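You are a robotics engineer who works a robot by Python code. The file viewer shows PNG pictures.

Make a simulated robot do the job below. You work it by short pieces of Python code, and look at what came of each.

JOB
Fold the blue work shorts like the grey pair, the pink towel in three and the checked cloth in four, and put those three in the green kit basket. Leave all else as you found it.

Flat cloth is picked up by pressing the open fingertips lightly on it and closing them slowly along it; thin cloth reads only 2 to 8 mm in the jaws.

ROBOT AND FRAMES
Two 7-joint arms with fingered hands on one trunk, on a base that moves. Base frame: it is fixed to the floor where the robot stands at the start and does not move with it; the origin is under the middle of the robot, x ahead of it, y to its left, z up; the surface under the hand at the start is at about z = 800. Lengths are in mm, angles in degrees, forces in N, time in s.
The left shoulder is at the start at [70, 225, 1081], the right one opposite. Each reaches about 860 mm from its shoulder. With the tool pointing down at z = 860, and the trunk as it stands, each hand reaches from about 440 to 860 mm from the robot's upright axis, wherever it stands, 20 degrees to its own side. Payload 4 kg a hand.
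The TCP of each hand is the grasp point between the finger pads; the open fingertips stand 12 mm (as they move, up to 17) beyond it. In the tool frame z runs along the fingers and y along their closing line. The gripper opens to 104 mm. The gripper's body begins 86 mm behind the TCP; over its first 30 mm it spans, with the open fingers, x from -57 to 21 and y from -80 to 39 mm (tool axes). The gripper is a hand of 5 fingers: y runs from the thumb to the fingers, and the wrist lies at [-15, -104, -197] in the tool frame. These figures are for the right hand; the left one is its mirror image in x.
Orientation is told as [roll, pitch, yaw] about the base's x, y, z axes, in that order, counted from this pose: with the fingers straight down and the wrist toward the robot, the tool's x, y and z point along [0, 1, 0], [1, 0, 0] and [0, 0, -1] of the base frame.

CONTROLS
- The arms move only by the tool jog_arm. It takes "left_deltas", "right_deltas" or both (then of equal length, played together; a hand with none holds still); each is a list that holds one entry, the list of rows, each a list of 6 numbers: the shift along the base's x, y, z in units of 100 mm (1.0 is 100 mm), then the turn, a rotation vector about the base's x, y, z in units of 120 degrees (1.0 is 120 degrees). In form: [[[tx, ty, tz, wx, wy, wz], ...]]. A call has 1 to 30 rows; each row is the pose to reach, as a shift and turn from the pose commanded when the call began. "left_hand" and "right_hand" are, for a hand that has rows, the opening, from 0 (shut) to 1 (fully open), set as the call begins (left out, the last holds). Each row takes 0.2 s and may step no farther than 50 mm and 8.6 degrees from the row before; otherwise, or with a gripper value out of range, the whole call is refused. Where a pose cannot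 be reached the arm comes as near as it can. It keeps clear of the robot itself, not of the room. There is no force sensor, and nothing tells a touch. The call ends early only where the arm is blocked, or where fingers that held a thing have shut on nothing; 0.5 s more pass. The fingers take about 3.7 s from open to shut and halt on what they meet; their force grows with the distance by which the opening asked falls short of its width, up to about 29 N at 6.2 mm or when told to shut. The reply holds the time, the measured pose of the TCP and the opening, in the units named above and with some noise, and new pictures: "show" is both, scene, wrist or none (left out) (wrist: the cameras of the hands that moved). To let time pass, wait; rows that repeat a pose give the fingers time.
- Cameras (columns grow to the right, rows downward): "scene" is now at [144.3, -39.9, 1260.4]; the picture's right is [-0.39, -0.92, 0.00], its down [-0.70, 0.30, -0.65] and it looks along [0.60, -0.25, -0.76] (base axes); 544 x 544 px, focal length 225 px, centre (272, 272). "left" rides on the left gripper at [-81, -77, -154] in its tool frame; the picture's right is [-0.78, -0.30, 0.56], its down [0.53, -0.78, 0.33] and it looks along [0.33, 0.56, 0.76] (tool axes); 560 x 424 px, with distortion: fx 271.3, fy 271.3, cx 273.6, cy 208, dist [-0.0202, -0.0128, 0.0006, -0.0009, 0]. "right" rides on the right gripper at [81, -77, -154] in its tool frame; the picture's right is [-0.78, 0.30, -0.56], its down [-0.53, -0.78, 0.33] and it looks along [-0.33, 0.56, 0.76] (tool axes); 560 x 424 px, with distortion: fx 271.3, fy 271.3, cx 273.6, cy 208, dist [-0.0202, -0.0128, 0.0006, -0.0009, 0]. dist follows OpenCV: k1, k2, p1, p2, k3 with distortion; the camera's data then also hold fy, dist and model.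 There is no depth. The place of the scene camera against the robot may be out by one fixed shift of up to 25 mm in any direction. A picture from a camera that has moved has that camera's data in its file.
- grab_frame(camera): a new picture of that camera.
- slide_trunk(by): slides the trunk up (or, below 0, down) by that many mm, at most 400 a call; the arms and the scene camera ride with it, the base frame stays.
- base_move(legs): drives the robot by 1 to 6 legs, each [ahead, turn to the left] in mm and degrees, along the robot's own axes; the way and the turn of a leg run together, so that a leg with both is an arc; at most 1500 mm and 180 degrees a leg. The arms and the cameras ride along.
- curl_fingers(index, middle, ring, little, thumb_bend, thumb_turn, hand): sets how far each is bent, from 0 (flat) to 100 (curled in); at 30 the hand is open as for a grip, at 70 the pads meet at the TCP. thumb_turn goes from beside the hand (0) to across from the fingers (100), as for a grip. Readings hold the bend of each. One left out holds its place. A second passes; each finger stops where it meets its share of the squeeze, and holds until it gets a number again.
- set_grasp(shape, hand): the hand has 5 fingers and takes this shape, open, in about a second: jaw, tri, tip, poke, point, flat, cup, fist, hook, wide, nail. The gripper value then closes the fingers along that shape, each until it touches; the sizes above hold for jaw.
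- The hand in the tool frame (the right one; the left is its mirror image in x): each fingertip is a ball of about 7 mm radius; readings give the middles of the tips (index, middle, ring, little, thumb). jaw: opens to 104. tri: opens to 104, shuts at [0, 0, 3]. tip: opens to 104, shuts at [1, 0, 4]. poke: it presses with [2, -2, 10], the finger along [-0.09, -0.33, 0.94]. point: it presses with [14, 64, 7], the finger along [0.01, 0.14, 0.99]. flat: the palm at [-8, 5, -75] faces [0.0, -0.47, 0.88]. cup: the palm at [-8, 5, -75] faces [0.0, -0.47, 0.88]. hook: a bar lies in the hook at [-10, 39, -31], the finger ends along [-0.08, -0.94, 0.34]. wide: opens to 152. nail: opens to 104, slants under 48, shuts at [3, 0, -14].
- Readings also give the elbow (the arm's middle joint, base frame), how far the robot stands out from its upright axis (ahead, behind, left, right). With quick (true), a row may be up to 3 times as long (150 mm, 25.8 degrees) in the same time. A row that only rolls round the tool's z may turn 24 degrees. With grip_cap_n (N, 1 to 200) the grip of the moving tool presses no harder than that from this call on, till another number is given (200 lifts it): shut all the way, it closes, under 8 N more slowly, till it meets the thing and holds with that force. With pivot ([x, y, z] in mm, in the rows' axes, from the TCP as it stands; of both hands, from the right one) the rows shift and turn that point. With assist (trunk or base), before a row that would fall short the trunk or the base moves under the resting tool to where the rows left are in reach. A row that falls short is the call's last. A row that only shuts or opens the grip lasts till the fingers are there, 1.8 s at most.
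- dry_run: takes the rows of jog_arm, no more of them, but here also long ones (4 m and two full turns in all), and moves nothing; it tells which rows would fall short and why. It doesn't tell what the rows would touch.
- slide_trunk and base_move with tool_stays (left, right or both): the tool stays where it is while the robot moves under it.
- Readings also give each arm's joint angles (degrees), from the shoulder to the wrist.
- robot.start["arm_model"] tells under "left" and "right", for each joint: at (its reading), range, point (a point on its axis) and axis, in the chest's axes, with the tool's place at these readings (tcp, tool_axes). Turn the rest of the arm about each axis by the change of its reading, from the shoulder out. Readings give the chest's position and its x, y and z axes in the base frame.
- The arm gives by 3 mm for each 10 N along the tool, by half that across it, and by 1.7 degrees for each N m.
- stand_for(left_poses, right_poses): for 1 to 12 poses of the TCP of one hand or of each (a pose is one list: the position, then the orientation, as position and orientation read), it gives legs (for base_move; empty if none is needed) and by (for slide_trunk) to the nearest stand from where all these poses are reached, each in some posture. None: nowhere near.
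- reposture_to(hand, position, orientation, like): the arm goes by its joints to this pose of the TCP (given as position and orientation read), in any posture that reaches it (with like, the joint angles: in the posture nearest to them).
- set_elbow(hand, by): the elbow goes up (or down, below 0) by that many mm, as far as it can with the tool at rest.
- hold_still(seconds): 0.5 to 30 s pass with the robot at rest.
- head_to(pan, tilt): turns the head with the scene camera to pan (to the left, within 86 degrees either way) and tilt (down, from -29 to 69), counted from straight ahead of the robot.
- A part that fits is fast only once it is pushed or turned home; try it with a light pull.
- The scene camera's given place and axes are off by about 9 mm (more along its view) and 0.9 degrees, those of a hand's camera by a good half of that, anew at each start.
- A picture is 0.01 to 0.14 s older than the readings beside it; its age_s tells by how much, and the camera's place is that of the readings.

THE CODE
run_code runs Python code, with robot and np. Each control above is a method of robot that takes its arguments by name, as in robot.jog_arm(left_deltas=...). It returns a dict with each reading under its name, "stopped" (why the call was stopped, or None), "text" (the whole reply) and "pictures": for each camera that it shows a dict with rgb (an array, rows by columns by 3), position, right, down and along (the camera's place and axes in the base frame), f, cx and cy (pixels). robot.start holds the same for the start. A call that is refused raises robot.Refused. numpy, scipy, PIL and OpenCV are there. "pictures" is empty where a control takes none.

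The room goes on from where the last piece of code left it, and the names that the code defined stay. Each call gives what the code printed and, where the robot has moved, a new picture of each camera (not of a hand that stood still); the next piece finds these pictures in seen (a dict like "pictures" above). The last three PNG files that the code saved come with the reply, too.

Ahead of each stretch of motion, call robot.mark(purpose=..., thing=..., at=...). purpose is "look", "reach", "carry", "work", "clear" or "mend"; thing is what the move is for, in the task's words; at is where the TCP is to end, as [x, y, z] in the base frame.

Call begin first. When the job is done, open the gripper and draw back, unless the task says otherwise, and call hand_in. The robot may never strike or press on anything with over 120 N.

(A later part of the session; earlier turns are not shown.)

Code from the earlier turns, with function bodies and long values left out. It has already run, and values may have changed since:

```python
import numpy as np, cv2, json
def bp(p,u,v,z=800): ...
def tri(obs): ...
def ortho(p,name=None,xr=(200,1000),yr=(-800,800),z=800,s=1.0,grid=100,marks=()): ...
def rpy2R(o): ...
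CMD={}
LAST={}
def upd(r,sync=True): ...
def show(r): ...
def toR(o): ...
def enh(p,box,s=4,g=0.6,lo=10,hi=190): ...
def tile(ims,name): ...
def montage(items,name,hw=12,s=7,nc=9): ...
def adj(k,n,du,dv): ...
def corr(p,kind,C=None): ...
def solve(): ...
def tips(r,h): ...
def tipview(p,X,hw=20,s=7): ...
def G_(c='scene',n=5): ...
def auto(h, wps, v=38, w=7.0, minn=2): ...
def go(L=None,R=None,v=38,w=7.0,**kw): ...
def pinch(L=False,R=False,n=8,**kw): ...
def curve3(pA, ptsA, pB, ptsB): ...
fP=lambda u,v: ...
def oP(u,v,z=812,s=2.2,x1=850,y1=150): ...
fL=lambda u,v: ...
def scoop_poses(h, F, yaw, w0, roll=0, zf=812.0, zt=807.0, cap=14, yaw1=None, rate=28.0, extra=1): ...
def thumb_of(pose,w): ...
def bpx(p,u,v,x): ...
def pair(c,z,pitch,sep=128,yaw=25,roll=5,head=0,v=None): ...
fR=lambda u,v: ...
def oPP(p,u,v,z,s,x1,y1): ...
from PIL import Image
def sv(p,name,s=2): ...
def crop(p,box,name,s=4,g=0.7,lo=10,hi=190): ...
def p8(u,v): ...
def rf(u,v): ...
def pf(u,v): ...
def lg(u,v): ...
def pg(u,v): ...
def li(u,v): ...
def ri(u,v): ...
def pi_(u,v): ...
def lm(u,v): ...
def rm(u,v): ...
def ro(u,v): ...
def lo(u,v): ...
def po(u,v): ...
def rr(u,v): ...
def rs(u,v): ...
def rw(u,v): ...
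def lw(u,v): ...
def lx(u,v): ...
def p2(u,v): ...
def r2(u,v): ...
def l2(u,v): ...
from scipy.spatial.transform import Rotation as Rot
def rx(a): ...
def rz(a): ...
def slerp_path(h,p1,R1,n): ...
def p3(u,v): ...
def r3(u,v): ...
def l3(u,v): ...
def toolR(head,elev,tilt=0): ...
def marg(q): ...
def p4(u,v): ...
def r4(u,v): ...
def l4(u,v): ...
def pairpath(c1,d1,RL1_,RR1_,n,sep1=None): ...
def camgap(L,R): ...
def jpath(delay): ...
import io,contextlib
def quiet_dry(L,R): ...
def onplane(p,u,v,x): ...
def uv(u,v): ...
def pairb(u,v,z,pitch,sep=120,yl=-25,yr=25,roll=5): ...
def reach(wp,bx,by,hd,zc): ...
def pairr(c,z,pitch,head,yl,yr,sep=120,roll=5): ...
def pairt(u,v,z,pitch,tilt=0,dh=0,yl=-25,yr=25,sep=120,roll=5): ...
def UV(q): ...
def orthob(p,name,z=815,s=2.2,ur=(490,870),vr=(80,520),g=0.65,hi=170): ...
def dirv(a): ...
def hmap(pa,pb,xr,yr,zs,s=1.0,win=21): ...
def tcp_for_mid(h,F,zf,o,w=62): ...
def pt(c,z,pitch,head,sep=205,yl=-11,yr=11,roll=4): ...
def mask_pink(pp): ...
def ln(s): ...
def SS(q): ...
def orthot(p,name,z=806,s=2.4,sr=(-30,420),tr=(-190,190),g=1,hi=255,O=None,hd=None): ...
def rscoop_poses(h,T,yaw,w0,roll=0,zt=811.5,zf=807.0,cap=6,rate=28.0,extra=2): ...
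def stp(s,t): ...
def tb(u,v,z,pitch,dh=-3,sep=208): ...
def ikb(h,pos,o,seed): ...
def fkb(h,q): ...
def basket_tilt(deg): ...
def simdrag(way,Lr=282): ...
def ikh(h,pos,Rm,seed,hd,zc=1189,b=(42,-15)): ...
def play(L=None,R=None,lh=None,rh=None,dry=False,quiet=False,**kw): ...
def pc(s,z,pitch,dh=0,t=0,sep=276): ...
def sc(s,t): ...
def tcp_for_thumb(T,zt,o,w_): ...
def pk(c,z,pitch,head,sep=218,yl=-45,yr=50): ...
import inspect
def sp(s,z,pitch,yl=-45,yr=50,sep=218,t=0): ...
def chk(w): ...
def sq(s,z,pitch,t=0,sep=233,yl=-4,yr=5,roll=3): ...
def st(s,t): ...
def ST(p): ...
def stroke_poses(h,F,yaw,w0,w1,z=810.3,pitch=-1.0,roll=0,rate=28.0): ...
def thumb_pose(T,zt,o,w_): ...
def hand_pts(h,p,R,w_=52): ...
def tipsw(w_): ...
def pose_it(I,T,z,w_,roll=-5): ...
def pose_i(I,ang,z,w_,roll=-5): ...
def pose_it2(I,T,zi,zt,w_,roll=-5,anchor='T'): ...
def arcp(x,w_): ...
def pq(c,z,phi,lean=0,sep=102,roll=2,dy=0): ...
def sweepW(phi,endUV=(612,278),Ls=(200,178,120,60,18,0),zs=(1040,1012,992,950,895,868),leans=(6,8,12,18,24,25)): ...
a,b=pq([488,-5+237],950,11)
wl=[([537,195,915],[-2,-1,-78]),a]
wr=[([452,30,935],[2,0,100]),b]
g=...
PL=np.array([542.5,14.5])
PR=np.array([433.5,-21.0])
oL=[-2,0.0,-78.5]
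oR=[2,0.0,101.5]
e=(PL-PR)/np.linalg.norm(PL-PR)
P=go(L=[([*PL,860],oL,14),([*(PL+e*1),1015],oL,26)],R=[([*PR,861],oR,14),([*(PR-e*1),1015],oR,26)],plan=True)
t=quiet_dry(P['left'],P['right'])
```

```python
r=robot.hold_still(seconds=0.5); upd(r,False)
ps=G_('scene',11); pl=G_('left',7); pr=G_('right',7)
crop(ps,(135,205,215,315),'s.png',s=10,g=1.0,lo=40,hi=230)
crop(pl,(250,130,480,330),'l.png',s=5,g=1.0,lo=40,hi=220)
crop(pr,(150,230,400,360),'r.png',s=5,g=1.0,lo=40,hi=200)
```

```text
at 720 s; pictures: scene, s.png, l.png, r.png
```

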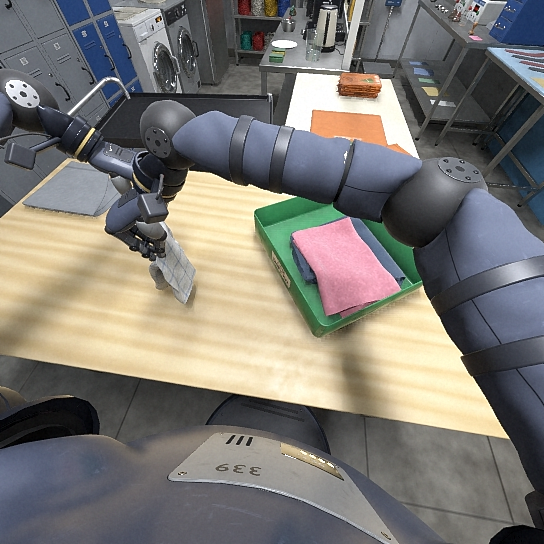

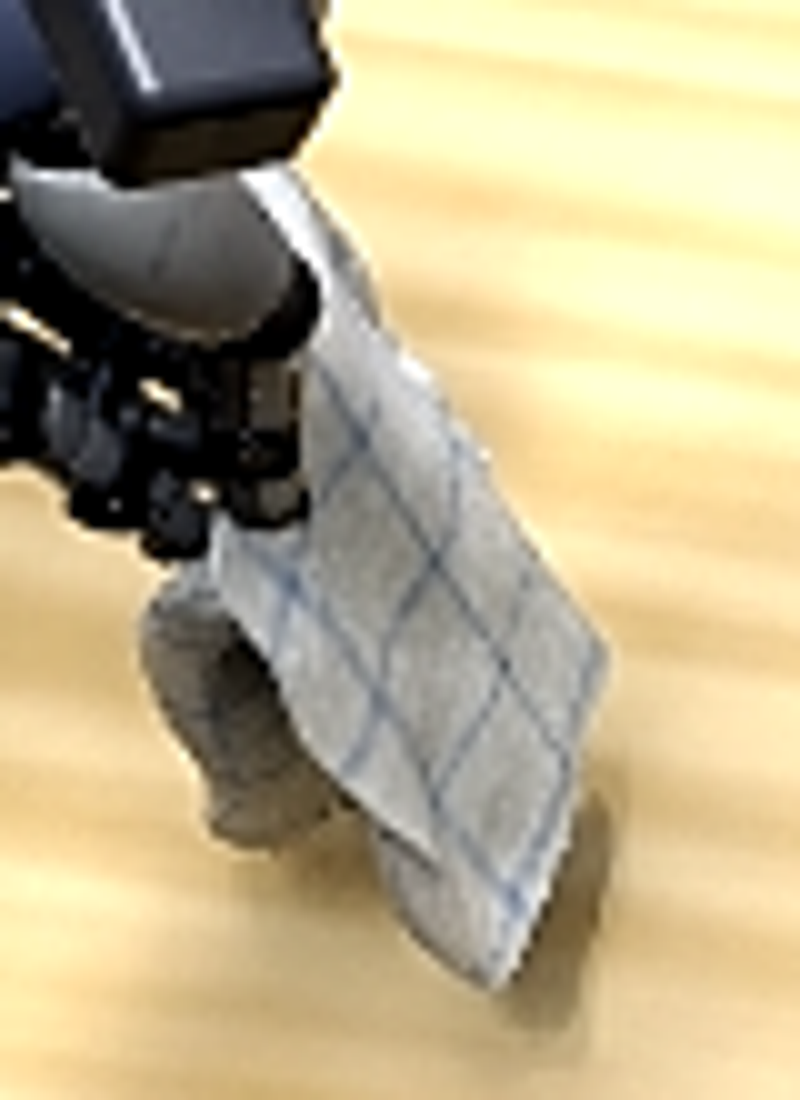

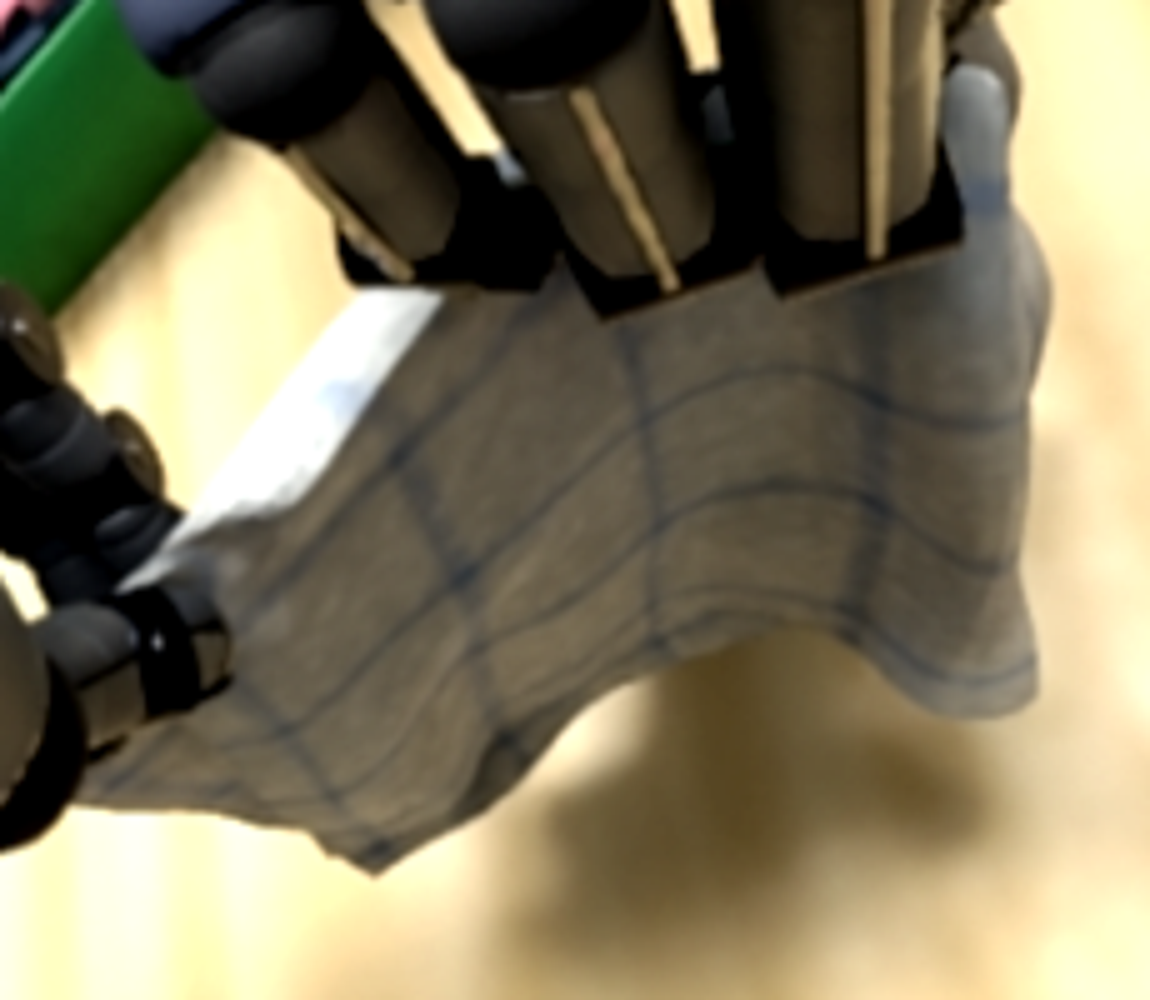

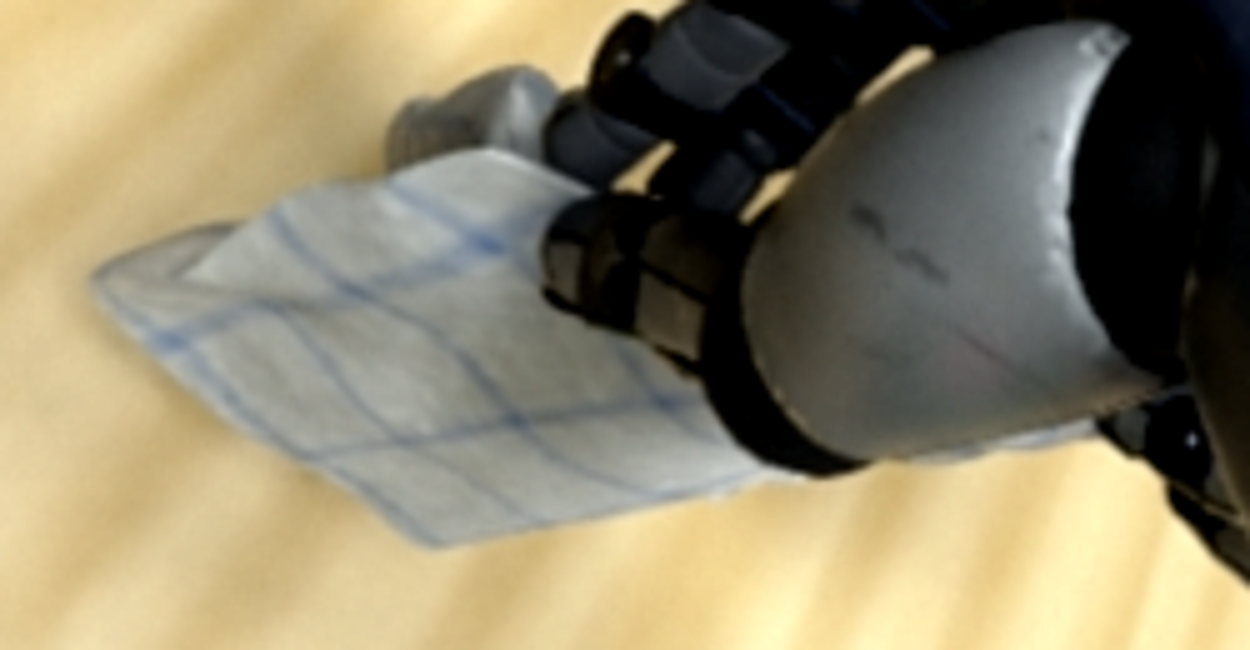

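```python
print(tri([(ps,184,304),(pr,168.4,286)]))
print(tri([(ps,196,271),(pr,237,339.4)]))
print(tri([(ps,159,289.5),(pl,450,272)]))
for u,v in[(325,305.4),(380,266),(410,255)]:
    print(bp(pl,u,v,862).round(0))
orthob(ps,'b.png',z=846)
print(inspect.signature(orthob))
```

```text
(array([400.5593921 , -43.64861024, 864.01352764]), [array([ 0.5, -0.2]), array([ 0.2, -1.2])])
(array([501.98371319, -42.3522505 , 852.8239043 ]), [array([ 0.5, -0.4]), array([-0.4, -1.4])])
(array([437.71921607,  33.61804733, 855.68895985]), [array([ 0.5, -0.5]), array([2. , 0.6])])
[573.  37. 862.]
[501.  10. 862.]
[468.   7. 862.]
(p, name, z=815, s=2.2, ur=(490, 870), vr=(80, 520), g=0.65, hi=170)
at 720 s; pictures: b.png
```

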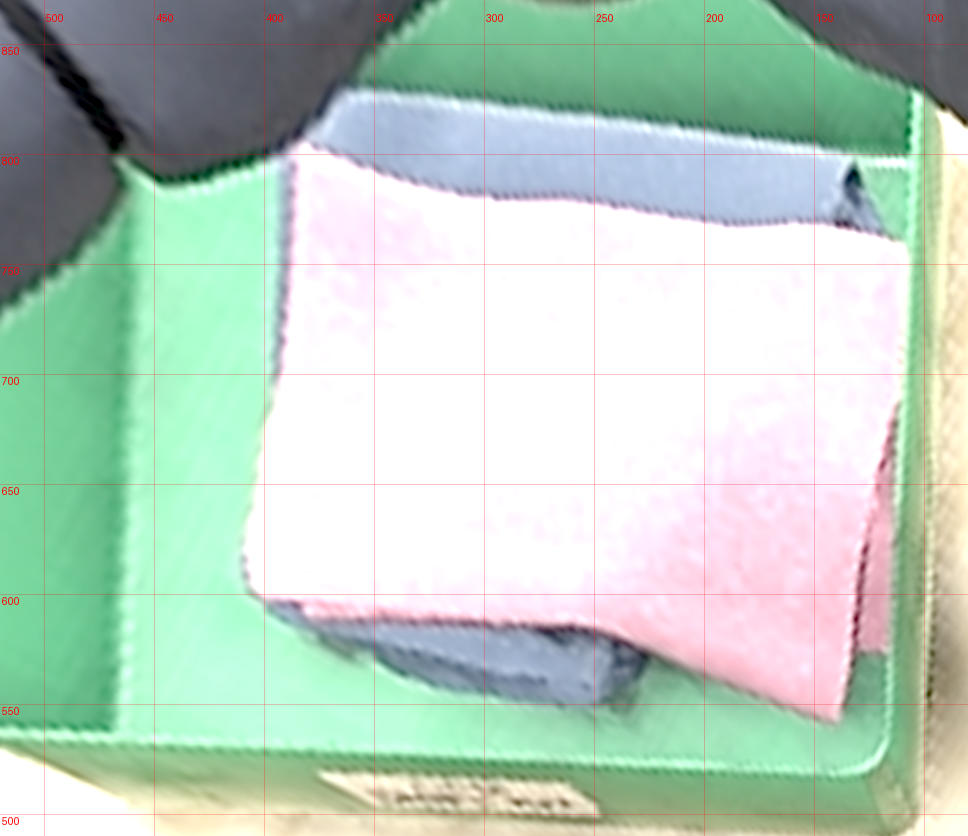

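```python
pL0,RL0=CMD['left']; pR0,RR0=CMD['right']; cc0=(pL0+pR0)/2; e0=(pL0-pR0); e0[2]=0; e0/=np.linalg.norm(e0); PHI0=np.degrees(np.arctan2(e0[1],e0[0])); print(PHI0,np.linalg.norm(pL0-pR0))
def rig(c,z,dl=0,lean=0,leanL=None):
    out=[]
    for p,Rm,ln in((pL0,RL0,lean if leanL is None else leanL),(pR0,RR0,lean)):
        Q=rz(dl); A=Rot.from_rotvec(-e0*np.radians(ln)).as_matrix()   # tops of the hands lean to the left
        out.append((list(np.array([c[0],c[1],z])+Q@(p-cc0)*[1,1,0]),Q@A@Rm))
    return out
def R2rpy(Rm): return np.round(Rot.from_matrix(Rm@rpy2R([0,0,0]).T).as_euler('xyz',degrees=True),1)
print([R2rpy(x[1]) for x in rig(cc0,1000,0,20)])
def plan_sweep(E_uv=(606,290),dl=4,Ls=(212,206,142,97,50,20,0),zs=(1040,1008,999,983,944,898,869),leans=(14,14,14,17,21,24,25)):
    E=np.array(uv(*E_uv)); sd=dirv(PHI0+dl+90)[:2]
    return [rig(E-sd*L_,z,dl,ln) for L_,z,ln in zip(Ls,zs,leans)]
for E_uv,dl in(((606,290),4),((600,280),4),((600,280),0)):
    sw=plan_sweep(E_uv,dl)
    carry=[rig([515,-130],1075,1,4),rig(uv(700,265),1075,dl,10)]
    W=carry+sw
    P=go(L=[a for a,b in W],R=[b for a,b in W],plan=True,v=32)
    f=io.StringIO()
    with contextlib.redirect_stdout(f): rr=play(L=P['left'],R=P['right'],dry=True)
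    print(E_uv,dl,len(P['left']),rr['text'][:330],UV(np.array(sw[0][0][0])),UV(np.array(sw[0][1][0])))
ql=LAST['left_joint angles']; qr=LAST['right_joint angles']
for a,b in W:
    ql,el,_=ikh('left',a[0],a[1],ql,-7.9,b=(43,-256)); qr,er,_=ikh('right',b[0],b[1],qr,-7.9,b=(43,-256)); print(ql,el,qr,er)
```

```text
18.039811780414517 116.63529125012074
[array([  0.4, -19.9, -78.9]), array([ -0.4,  19.9, 101.1])]
(606, 290) 4 32 every row is in reach
left fingertips at the last pose, as now bent (base frame): [[620.0, -341.0, 868.0], [632.0, -336.0, 868.0], [650.0, -327.0, 870.0], [665.0, -319.0, 882.0], [619.0, -327.0, 864.0]]
right fingertips at the last pose, as now bent (base frame): [[510.0, -380.0, 866.0], [529.0, -375.0, 868.0], [542.0, -371.0, 8 [ 825.  309. 1040.] [ 804.  194. 1040.]
(600, 280) 4 32 every row is in reach
left fingertips at the last pose, as now bent (base frame): [[608.0, -342.0, 868.0], [620.0, -336.0, 868.0], [638.0, -327.0, 870.0], [653.0, -320.0, 882.0], [608.0, -328.0, 864.0]]
right fingertips at the last pose, as now bent (base frame): [[499.0, -380.0, 866.0], [517.0, -375.0, 868.0], [530.0, -372.0, 8 [ 819.  299. 1040.] [ 798.  184. 1040.]
(600, 280) 0 32 every row is in reach
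left fingertips at the last pose, as now bent (base frame): [[609.0, -345.0, 868.0], [622.0, -340.0, 868.0], [640.0, -332.0, 870.0], [655.0, -326.0, 882.0], [610.0, -331.0, 864.0]]
right fingertips at the last pose, as now bent (base frame): [[497.0, -376.0, 866.0], [516.0, -372.0, 868.0], [529.0, -370.0, 8 [ 820.  284. 1040.] [ 791.  171. 1040.]
[ 95.  64. -83. 103. 117. -66. -32.] 0.0 [ 96.   2. -81.  85. 111. -71. -27.] 0.0
[ 94.  12. -85.  64. 109. -53. -24.] 0.0 [ 94.  36. -79.  83. 116. -91. -58.] 0.2
[ 89. -11. -81.  30. 112. -51. -40.] 0.0 [ 92.  42. -81.  74. 111. -95. -74.] 0.3
[ 86.  -9. -82.  34. 111. -48. -39.] 0.0 [ 89.  43. -82.  76. 110. -92. -74.] 0.0
[ 86.   7. -86.  60. 107. -43. -28.] 0.1 [ 88.  41. -82.  85. 109. -87. -64.] 0.1
[ 83.  18. -87.  73. 105. -38. -27.] 0.2 [ 88.  38. -84.  92. 105. -83. -56.] 0.0
[ 76.  27. -87.  82. 104. -31. -31.] 0.2 [ 86.  33. -88.  96.  98. -78. -47.] 0.1
[ 68.  32. -84.  85. 107. -27. -42.] 0.2 [ 83.  28. -93.  97.  91. -74. -42.] 0.0
[ 63.  34. -82.  85. 110. -26. -49.] 0.0 [ 81.  25. -95.  96.  88. -72. -39.] 0.0
at 720 s; pictures: scene
```

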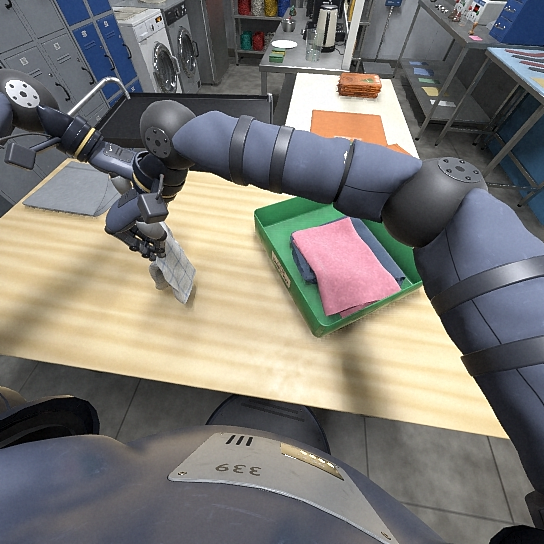

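```python
sw=plan_sweep((608,290),4,Ls=(204,200,138,95,50,20,0),zs=(1042,1008,999,983,944,898,869),leans=(14,14,14,16,19,20,20))
W=[rig([520,-140],1078,1,4),rig(uv(720,262),1078,4,11),sw[0]]
P=go(L=[a for a,b in W],R=[b for a,b in W],plan=True,v=30)
t=quiet_dry(P['left'],P['right']); print(t)
if 'every row' in t:
    robot.mark(purpose='carry',thing='checked cloth (to the green kit basket)',at=list(np.round(sw[-1][0][0])))
    r=play(P['left'],P['right'])
    print(r['left_fingertips'][4],r['right_fingertips'][4])
    ps=G_('scene',5); pl=G_('left',3); pr=G_('right',3)
    crop(ps,(240,110,460,350),'s.png',s=4,g=1.0,lo=20,hi=255)
    Image.fromarray(np.hstack([pl['rgb'],pr['rgb']]).astype(np.uint8)).resize((1680,636)).save('w.png')
```

```text
every row is in reach
t 724.5 stopped None chest [42.9, -255.3, 1188.0] base [44.5, -258.5, -7.9]
  left [701.0, -524.2, 1042.1] [-0.4, -14.1, -74.9] w 0.0 q [89.4, -10.9, -80.0, 27.7, 110.0, -50.9, -38.4] elb [449.0, -167.0, 1188.0]
  right [592.9, -567.9, 1041.8] [0.6, 13.9, 105.3] w 0.0 q [96.3, 36.8, -88.3, 65.0, 115.4, -94.9, -82.0] elb [328.0, -706.0, 1219.0]
[-2.3, -8.8, 2.1] [-1.3, -13.8, 2.8]
at 725 s; pictures: scene, right, left, s.png, w.png
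```

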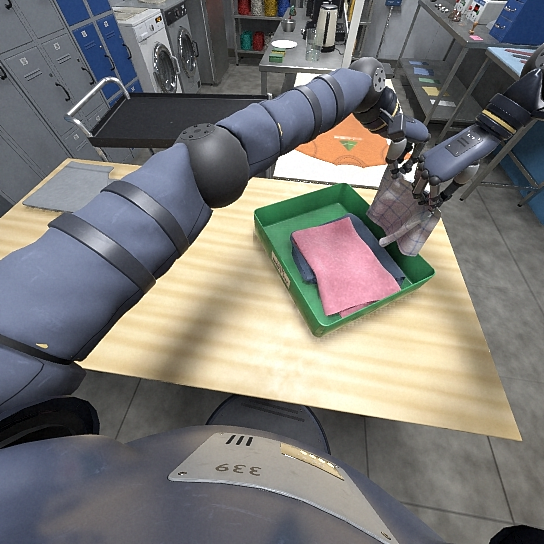

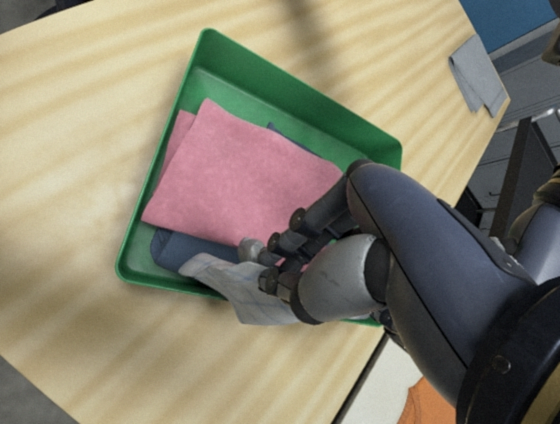

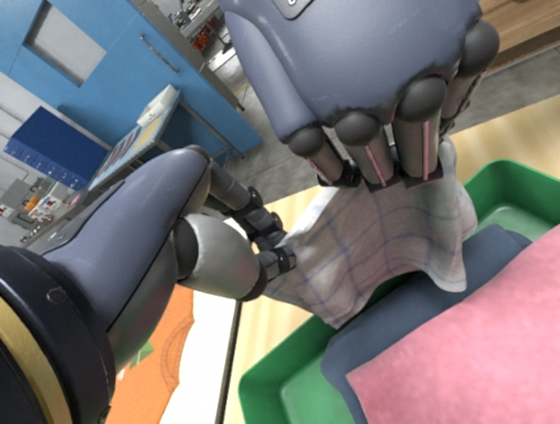

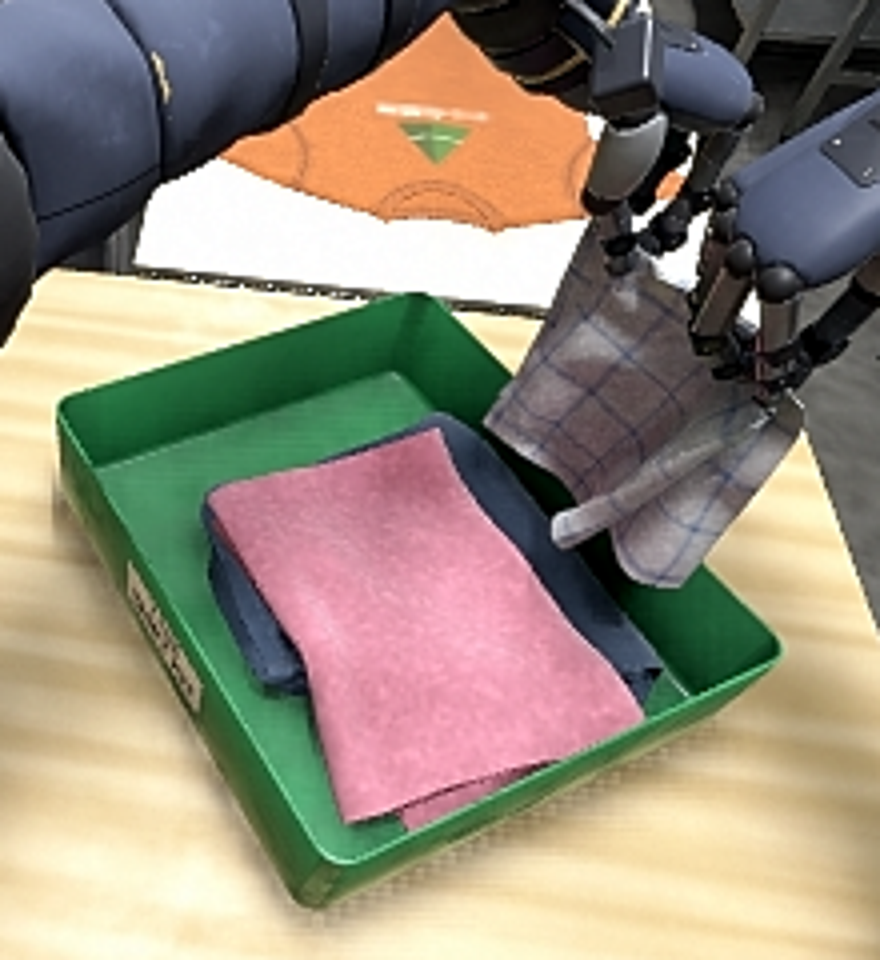

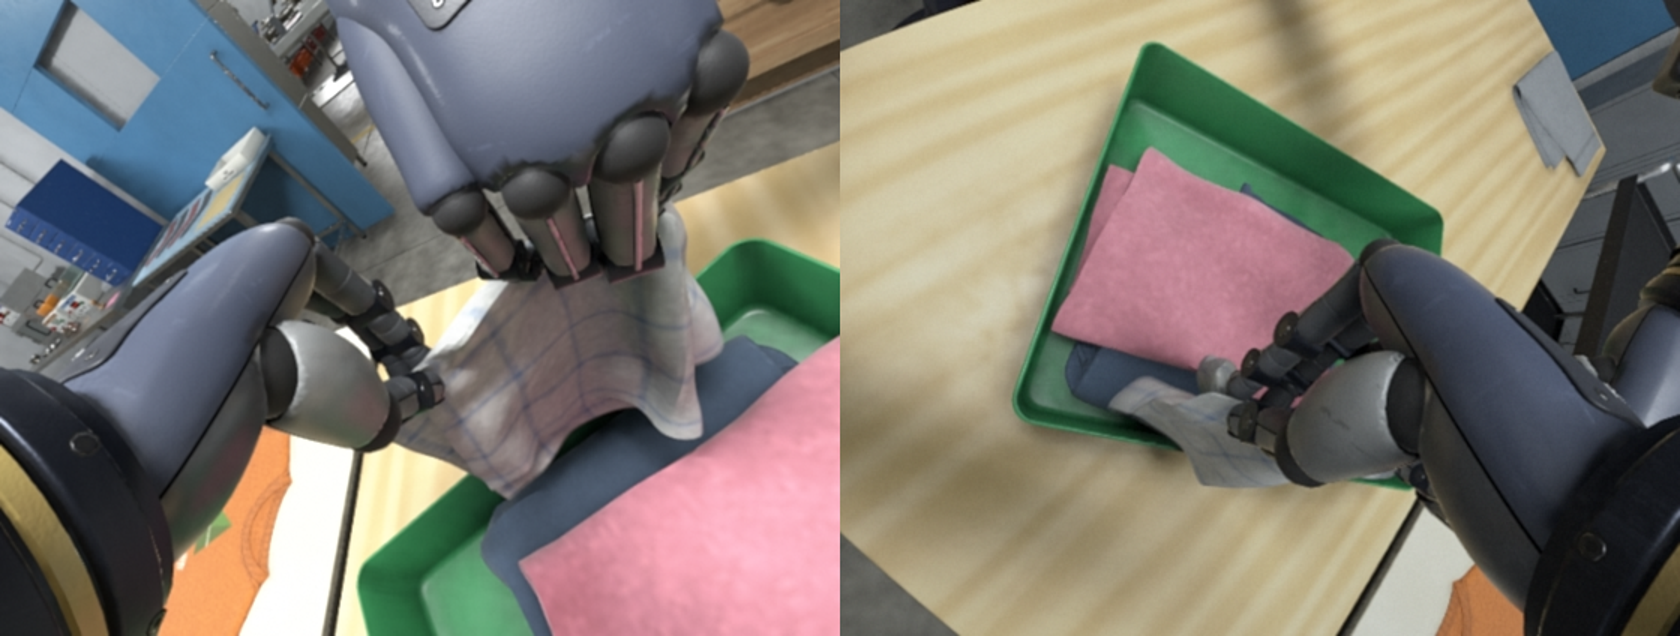

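```python
sw=plan_sweep((608,290),4,Ls=(204,198,138,95,50,20,0),zs=(1042,1006,996,980,944,898,869),leans=(14,14,15,17,19,20,20))
W=sw[1:4]
P=go(L=[a for a,b in W],R=[b for a,b in W],plan=True,v=20)
t=quiet_dry(P['left'],P['right']); print(t)
if 'every row' in t:
    r=play(P['left'],P['right'])
    ps=G_('scene',5); pl=G_('left',3); pr=G_('right',3)
    crop(ps,(240,110,460,350),'s.png',s=4,g=1.0,lo=20,hi=255)
    Image.fromarray(np.hstack([pl['rgb'],pr['rgb']]).astype(np.uint8)).resize((1680,636)).save('w.png')
```

```text
every row is in reach
t 729.4 stopped None chest [43.1, -256.2, 1186.1] base [44.5, -258.5, -7.9]
  left [660.4, -423.6, 980.0] [0.0, -16.7, -74.6] w 0.0 q [84.2, 17.9, -89.0, 72.0, 102.5, -35.8, -21.9] elb [470.0, -4.0, 1154.0]
  right [552.6, -467.3, 979.8] [-0.1, 17.0, 105.2] w 0.0 q [92.5, 35.2, -91.5, 85.7, 109.9, -81.0, -64.1] elb [336.0, -699.0, 1198.0]
at 730 s; pictures: scene, right, left, s.png, w.png
```

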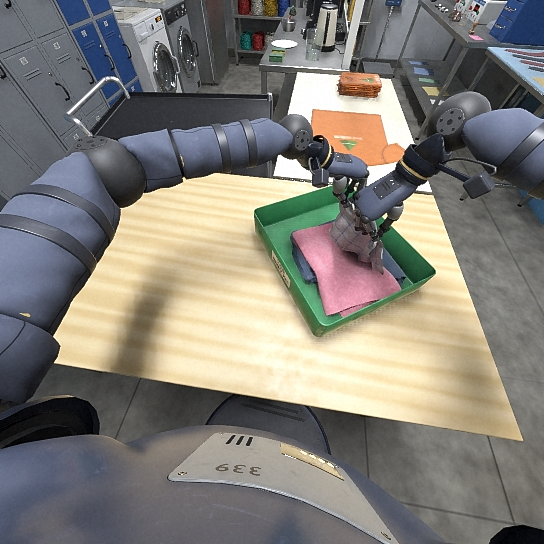

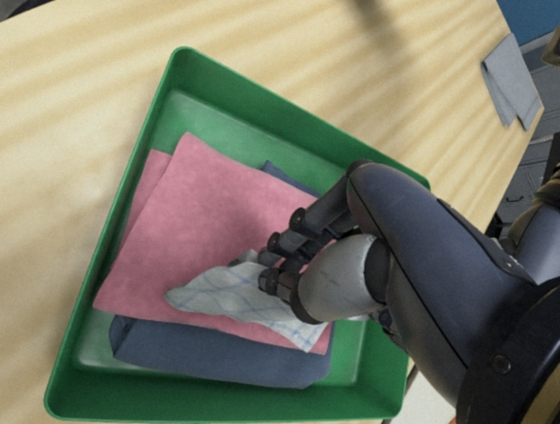

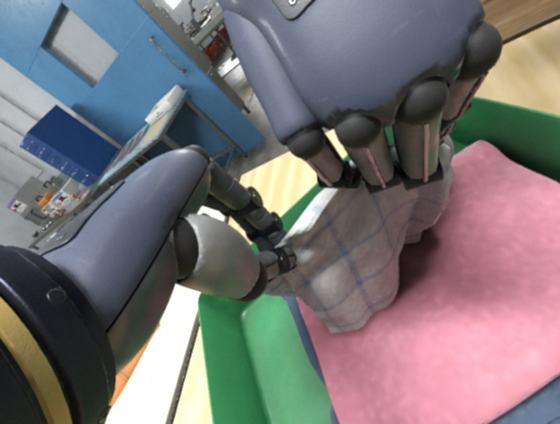

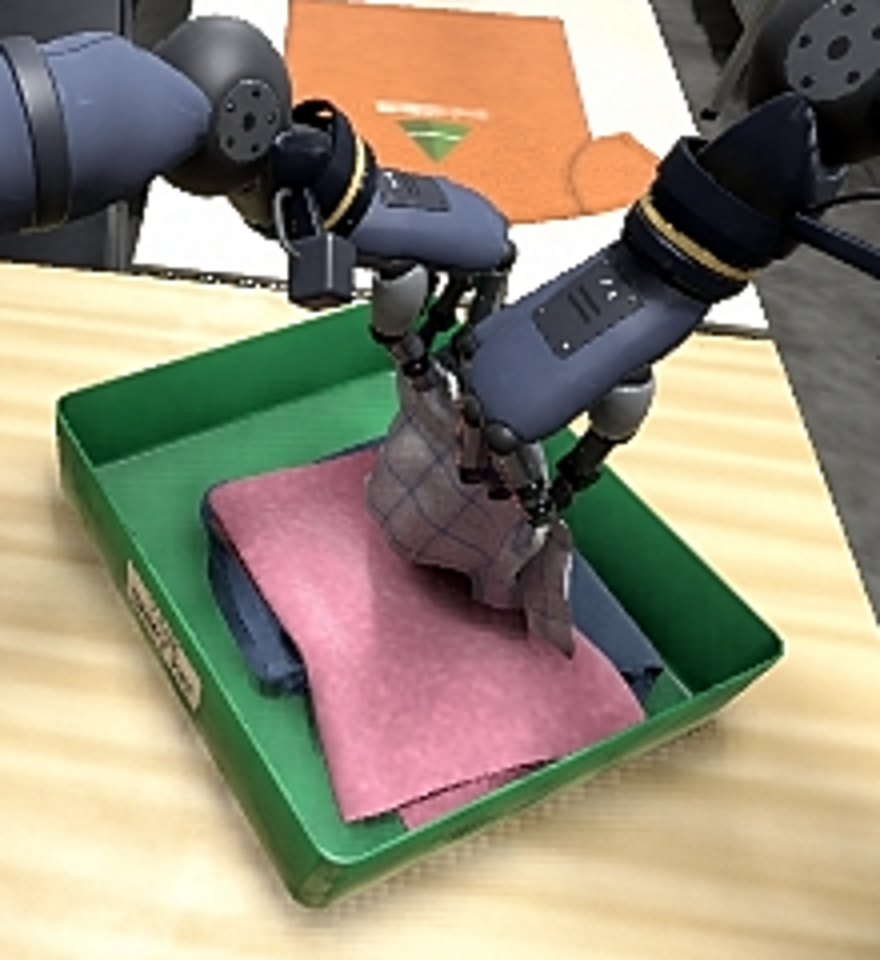

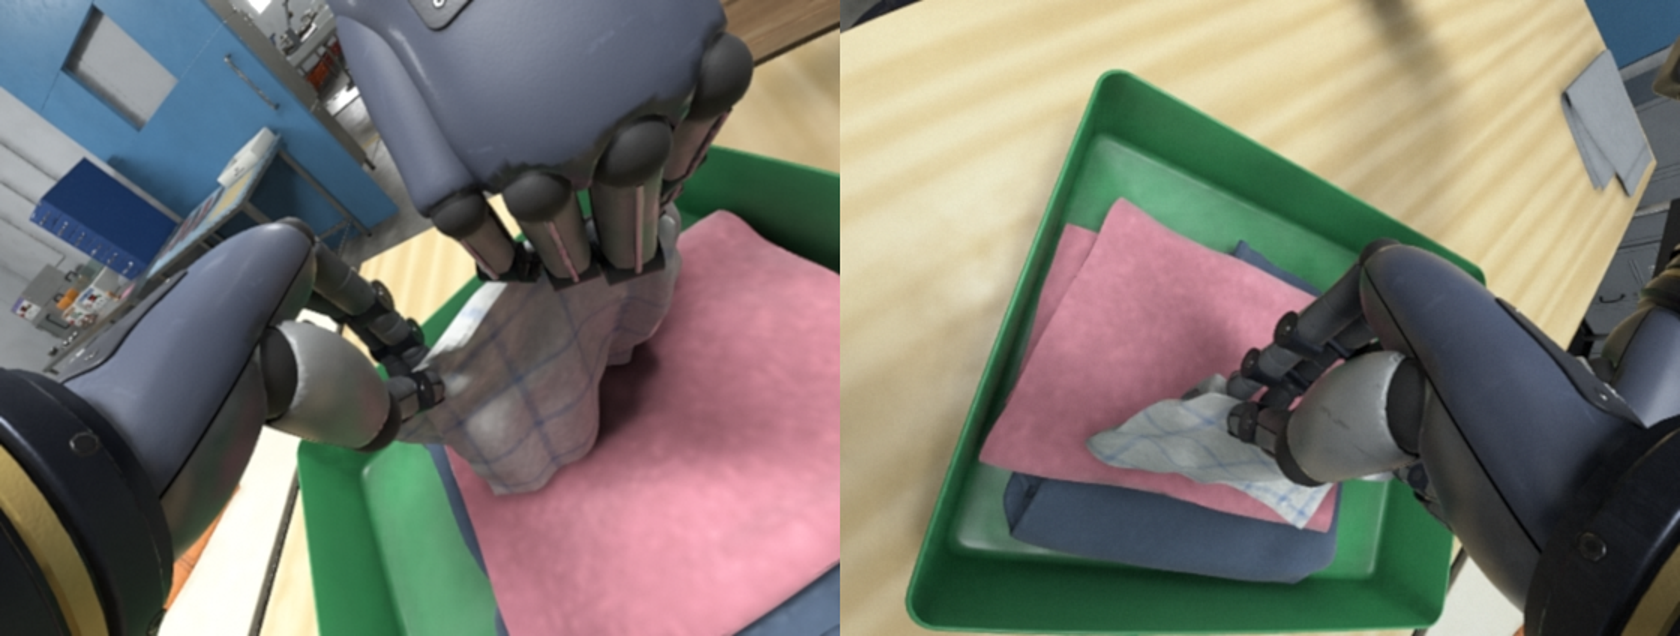

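```python
sw=plan_sweep((608,290),4,Ls=(55,20,-2),zs=(955,905,870),leans=(19,20,20))
P=go(L=[a for a,b in sw],R=[b for a,b in sw],plan=True,v=18)
t=quiet_dry(P['left'],P['right']); print(t)
if 'every row' in t:
    r=play(P['left'],P['right'])
    ps=G_('scene',7); pl=G_('left',3); pr=G_('right',3)
    crop(ps,(240,140,460,350),'s.png',s=5,g=1.0,lo=20,hi=255)
    Image.fromarray(np.hstack([pl['rgb'],pr['rgb']]).astype(np.uint8)).resize((1680,636)).save('w.png')
```

```text
every row is in reach
t 732.9 stopped None chest [42.9, -256.0, 1188.8] base [44.5, -258.5, -7.9]
  left [624.2, -333.6, 870.0] [0.5, -19.7, -75.1] w 0.0 q [69.5, 33.5, -89.1, 85.1, 101.4, -24.9, -33.6] elb [431.0, 85.0, 1089.0]
  right [515.9, -377.6, 869.8] [-0.3, 19.9, 105.2] w 0.0 q [83.8, 25.8, -98.6, 91.9, 96.9, -67.2, -50.0] elb [365.0, -655.0, 1153.0]
at 733 s; pictures: scene, right, left, s.png, w.png
```

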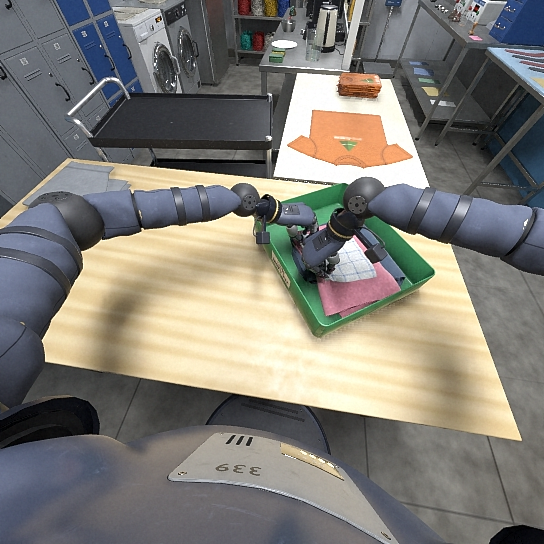

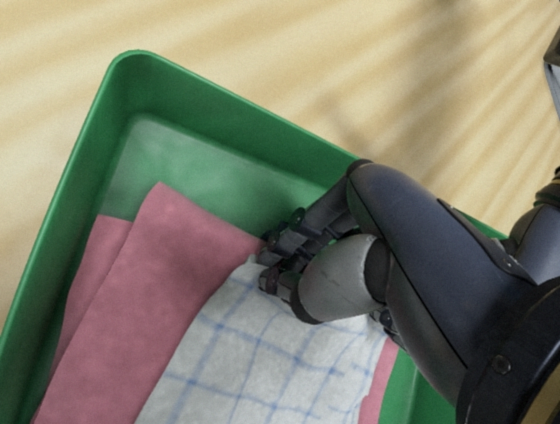

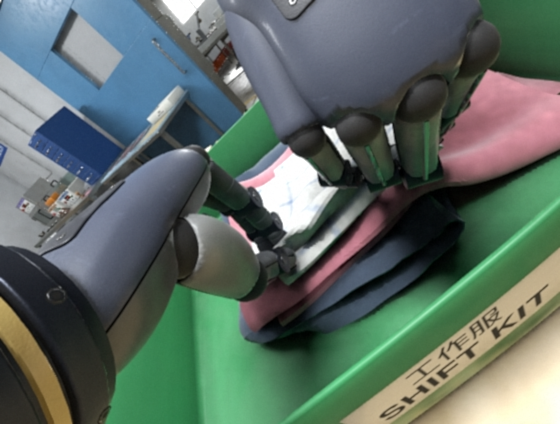

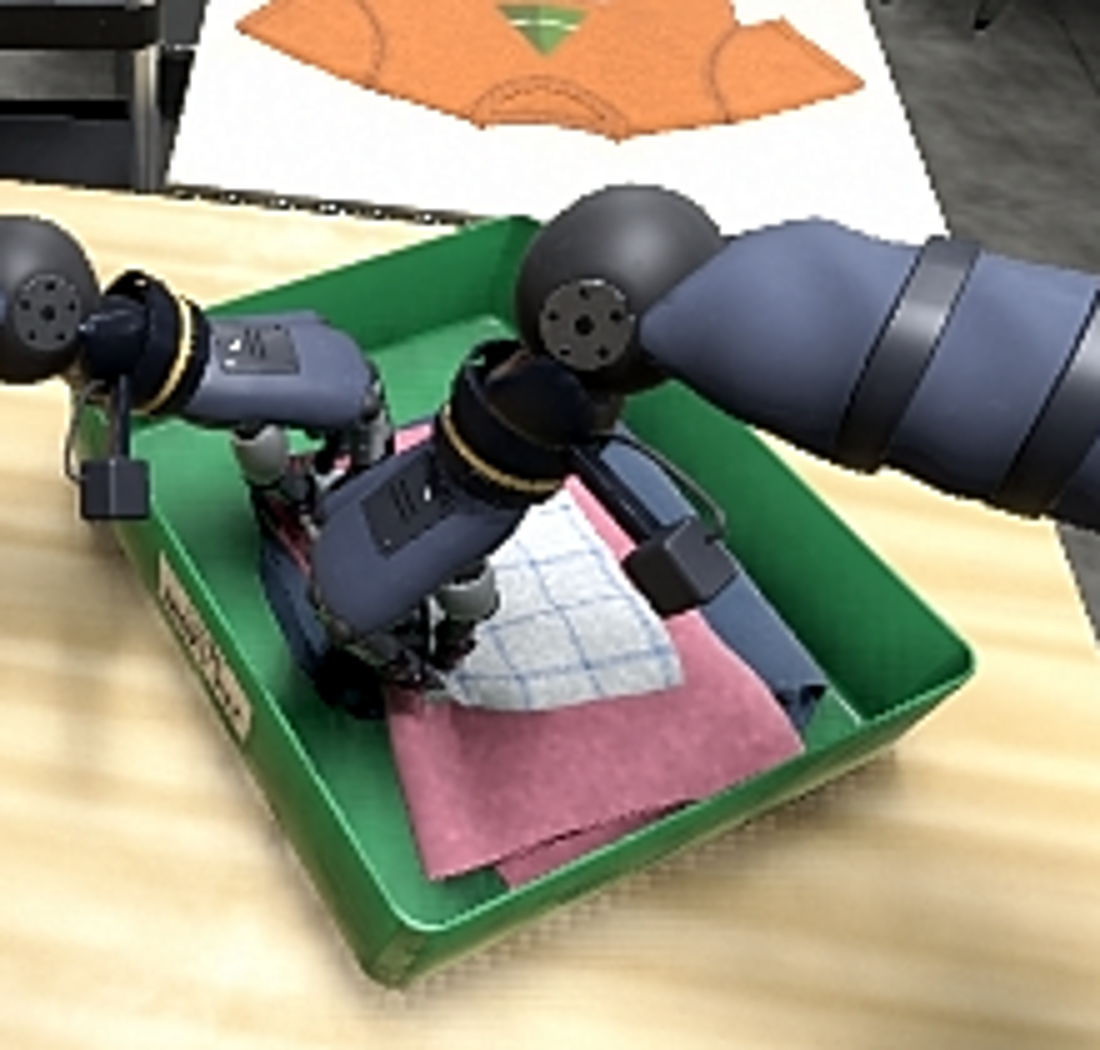

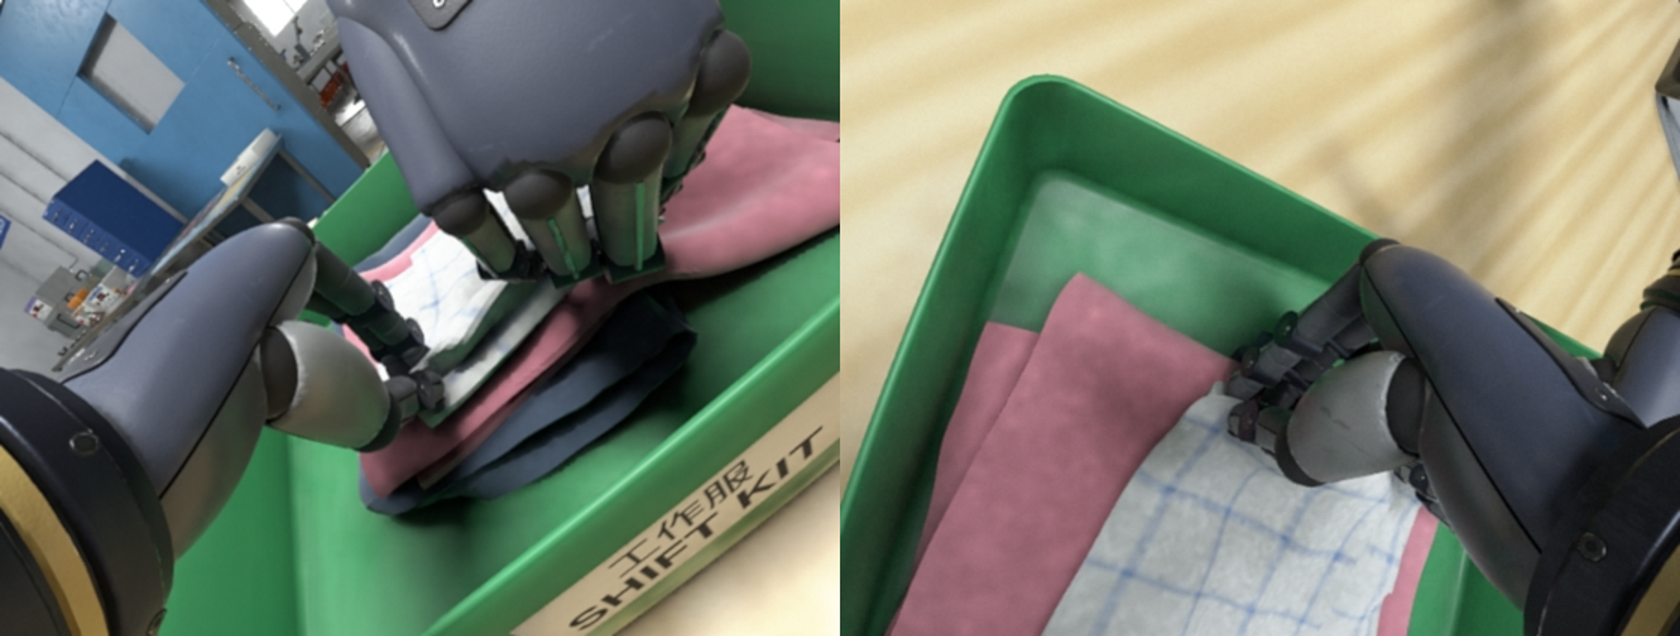

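```python
ps=G_('scene',11); pl=G_('left',9); pr=G_('right',7)
crop(pl,(230,130,430,320),'l.png',s=6,g=0.8,lo=10,hi=255)
crop(ps,(305,220,395,300),'s.png',s=12,g=1.1,lo=30,hi=245)
crop(pr,(120,230,420,424),'r.png',s=4,g=1.1,lo=30,hi=220)
```

```text
at 733 s; pictures: l.png, s.png, r.png
```

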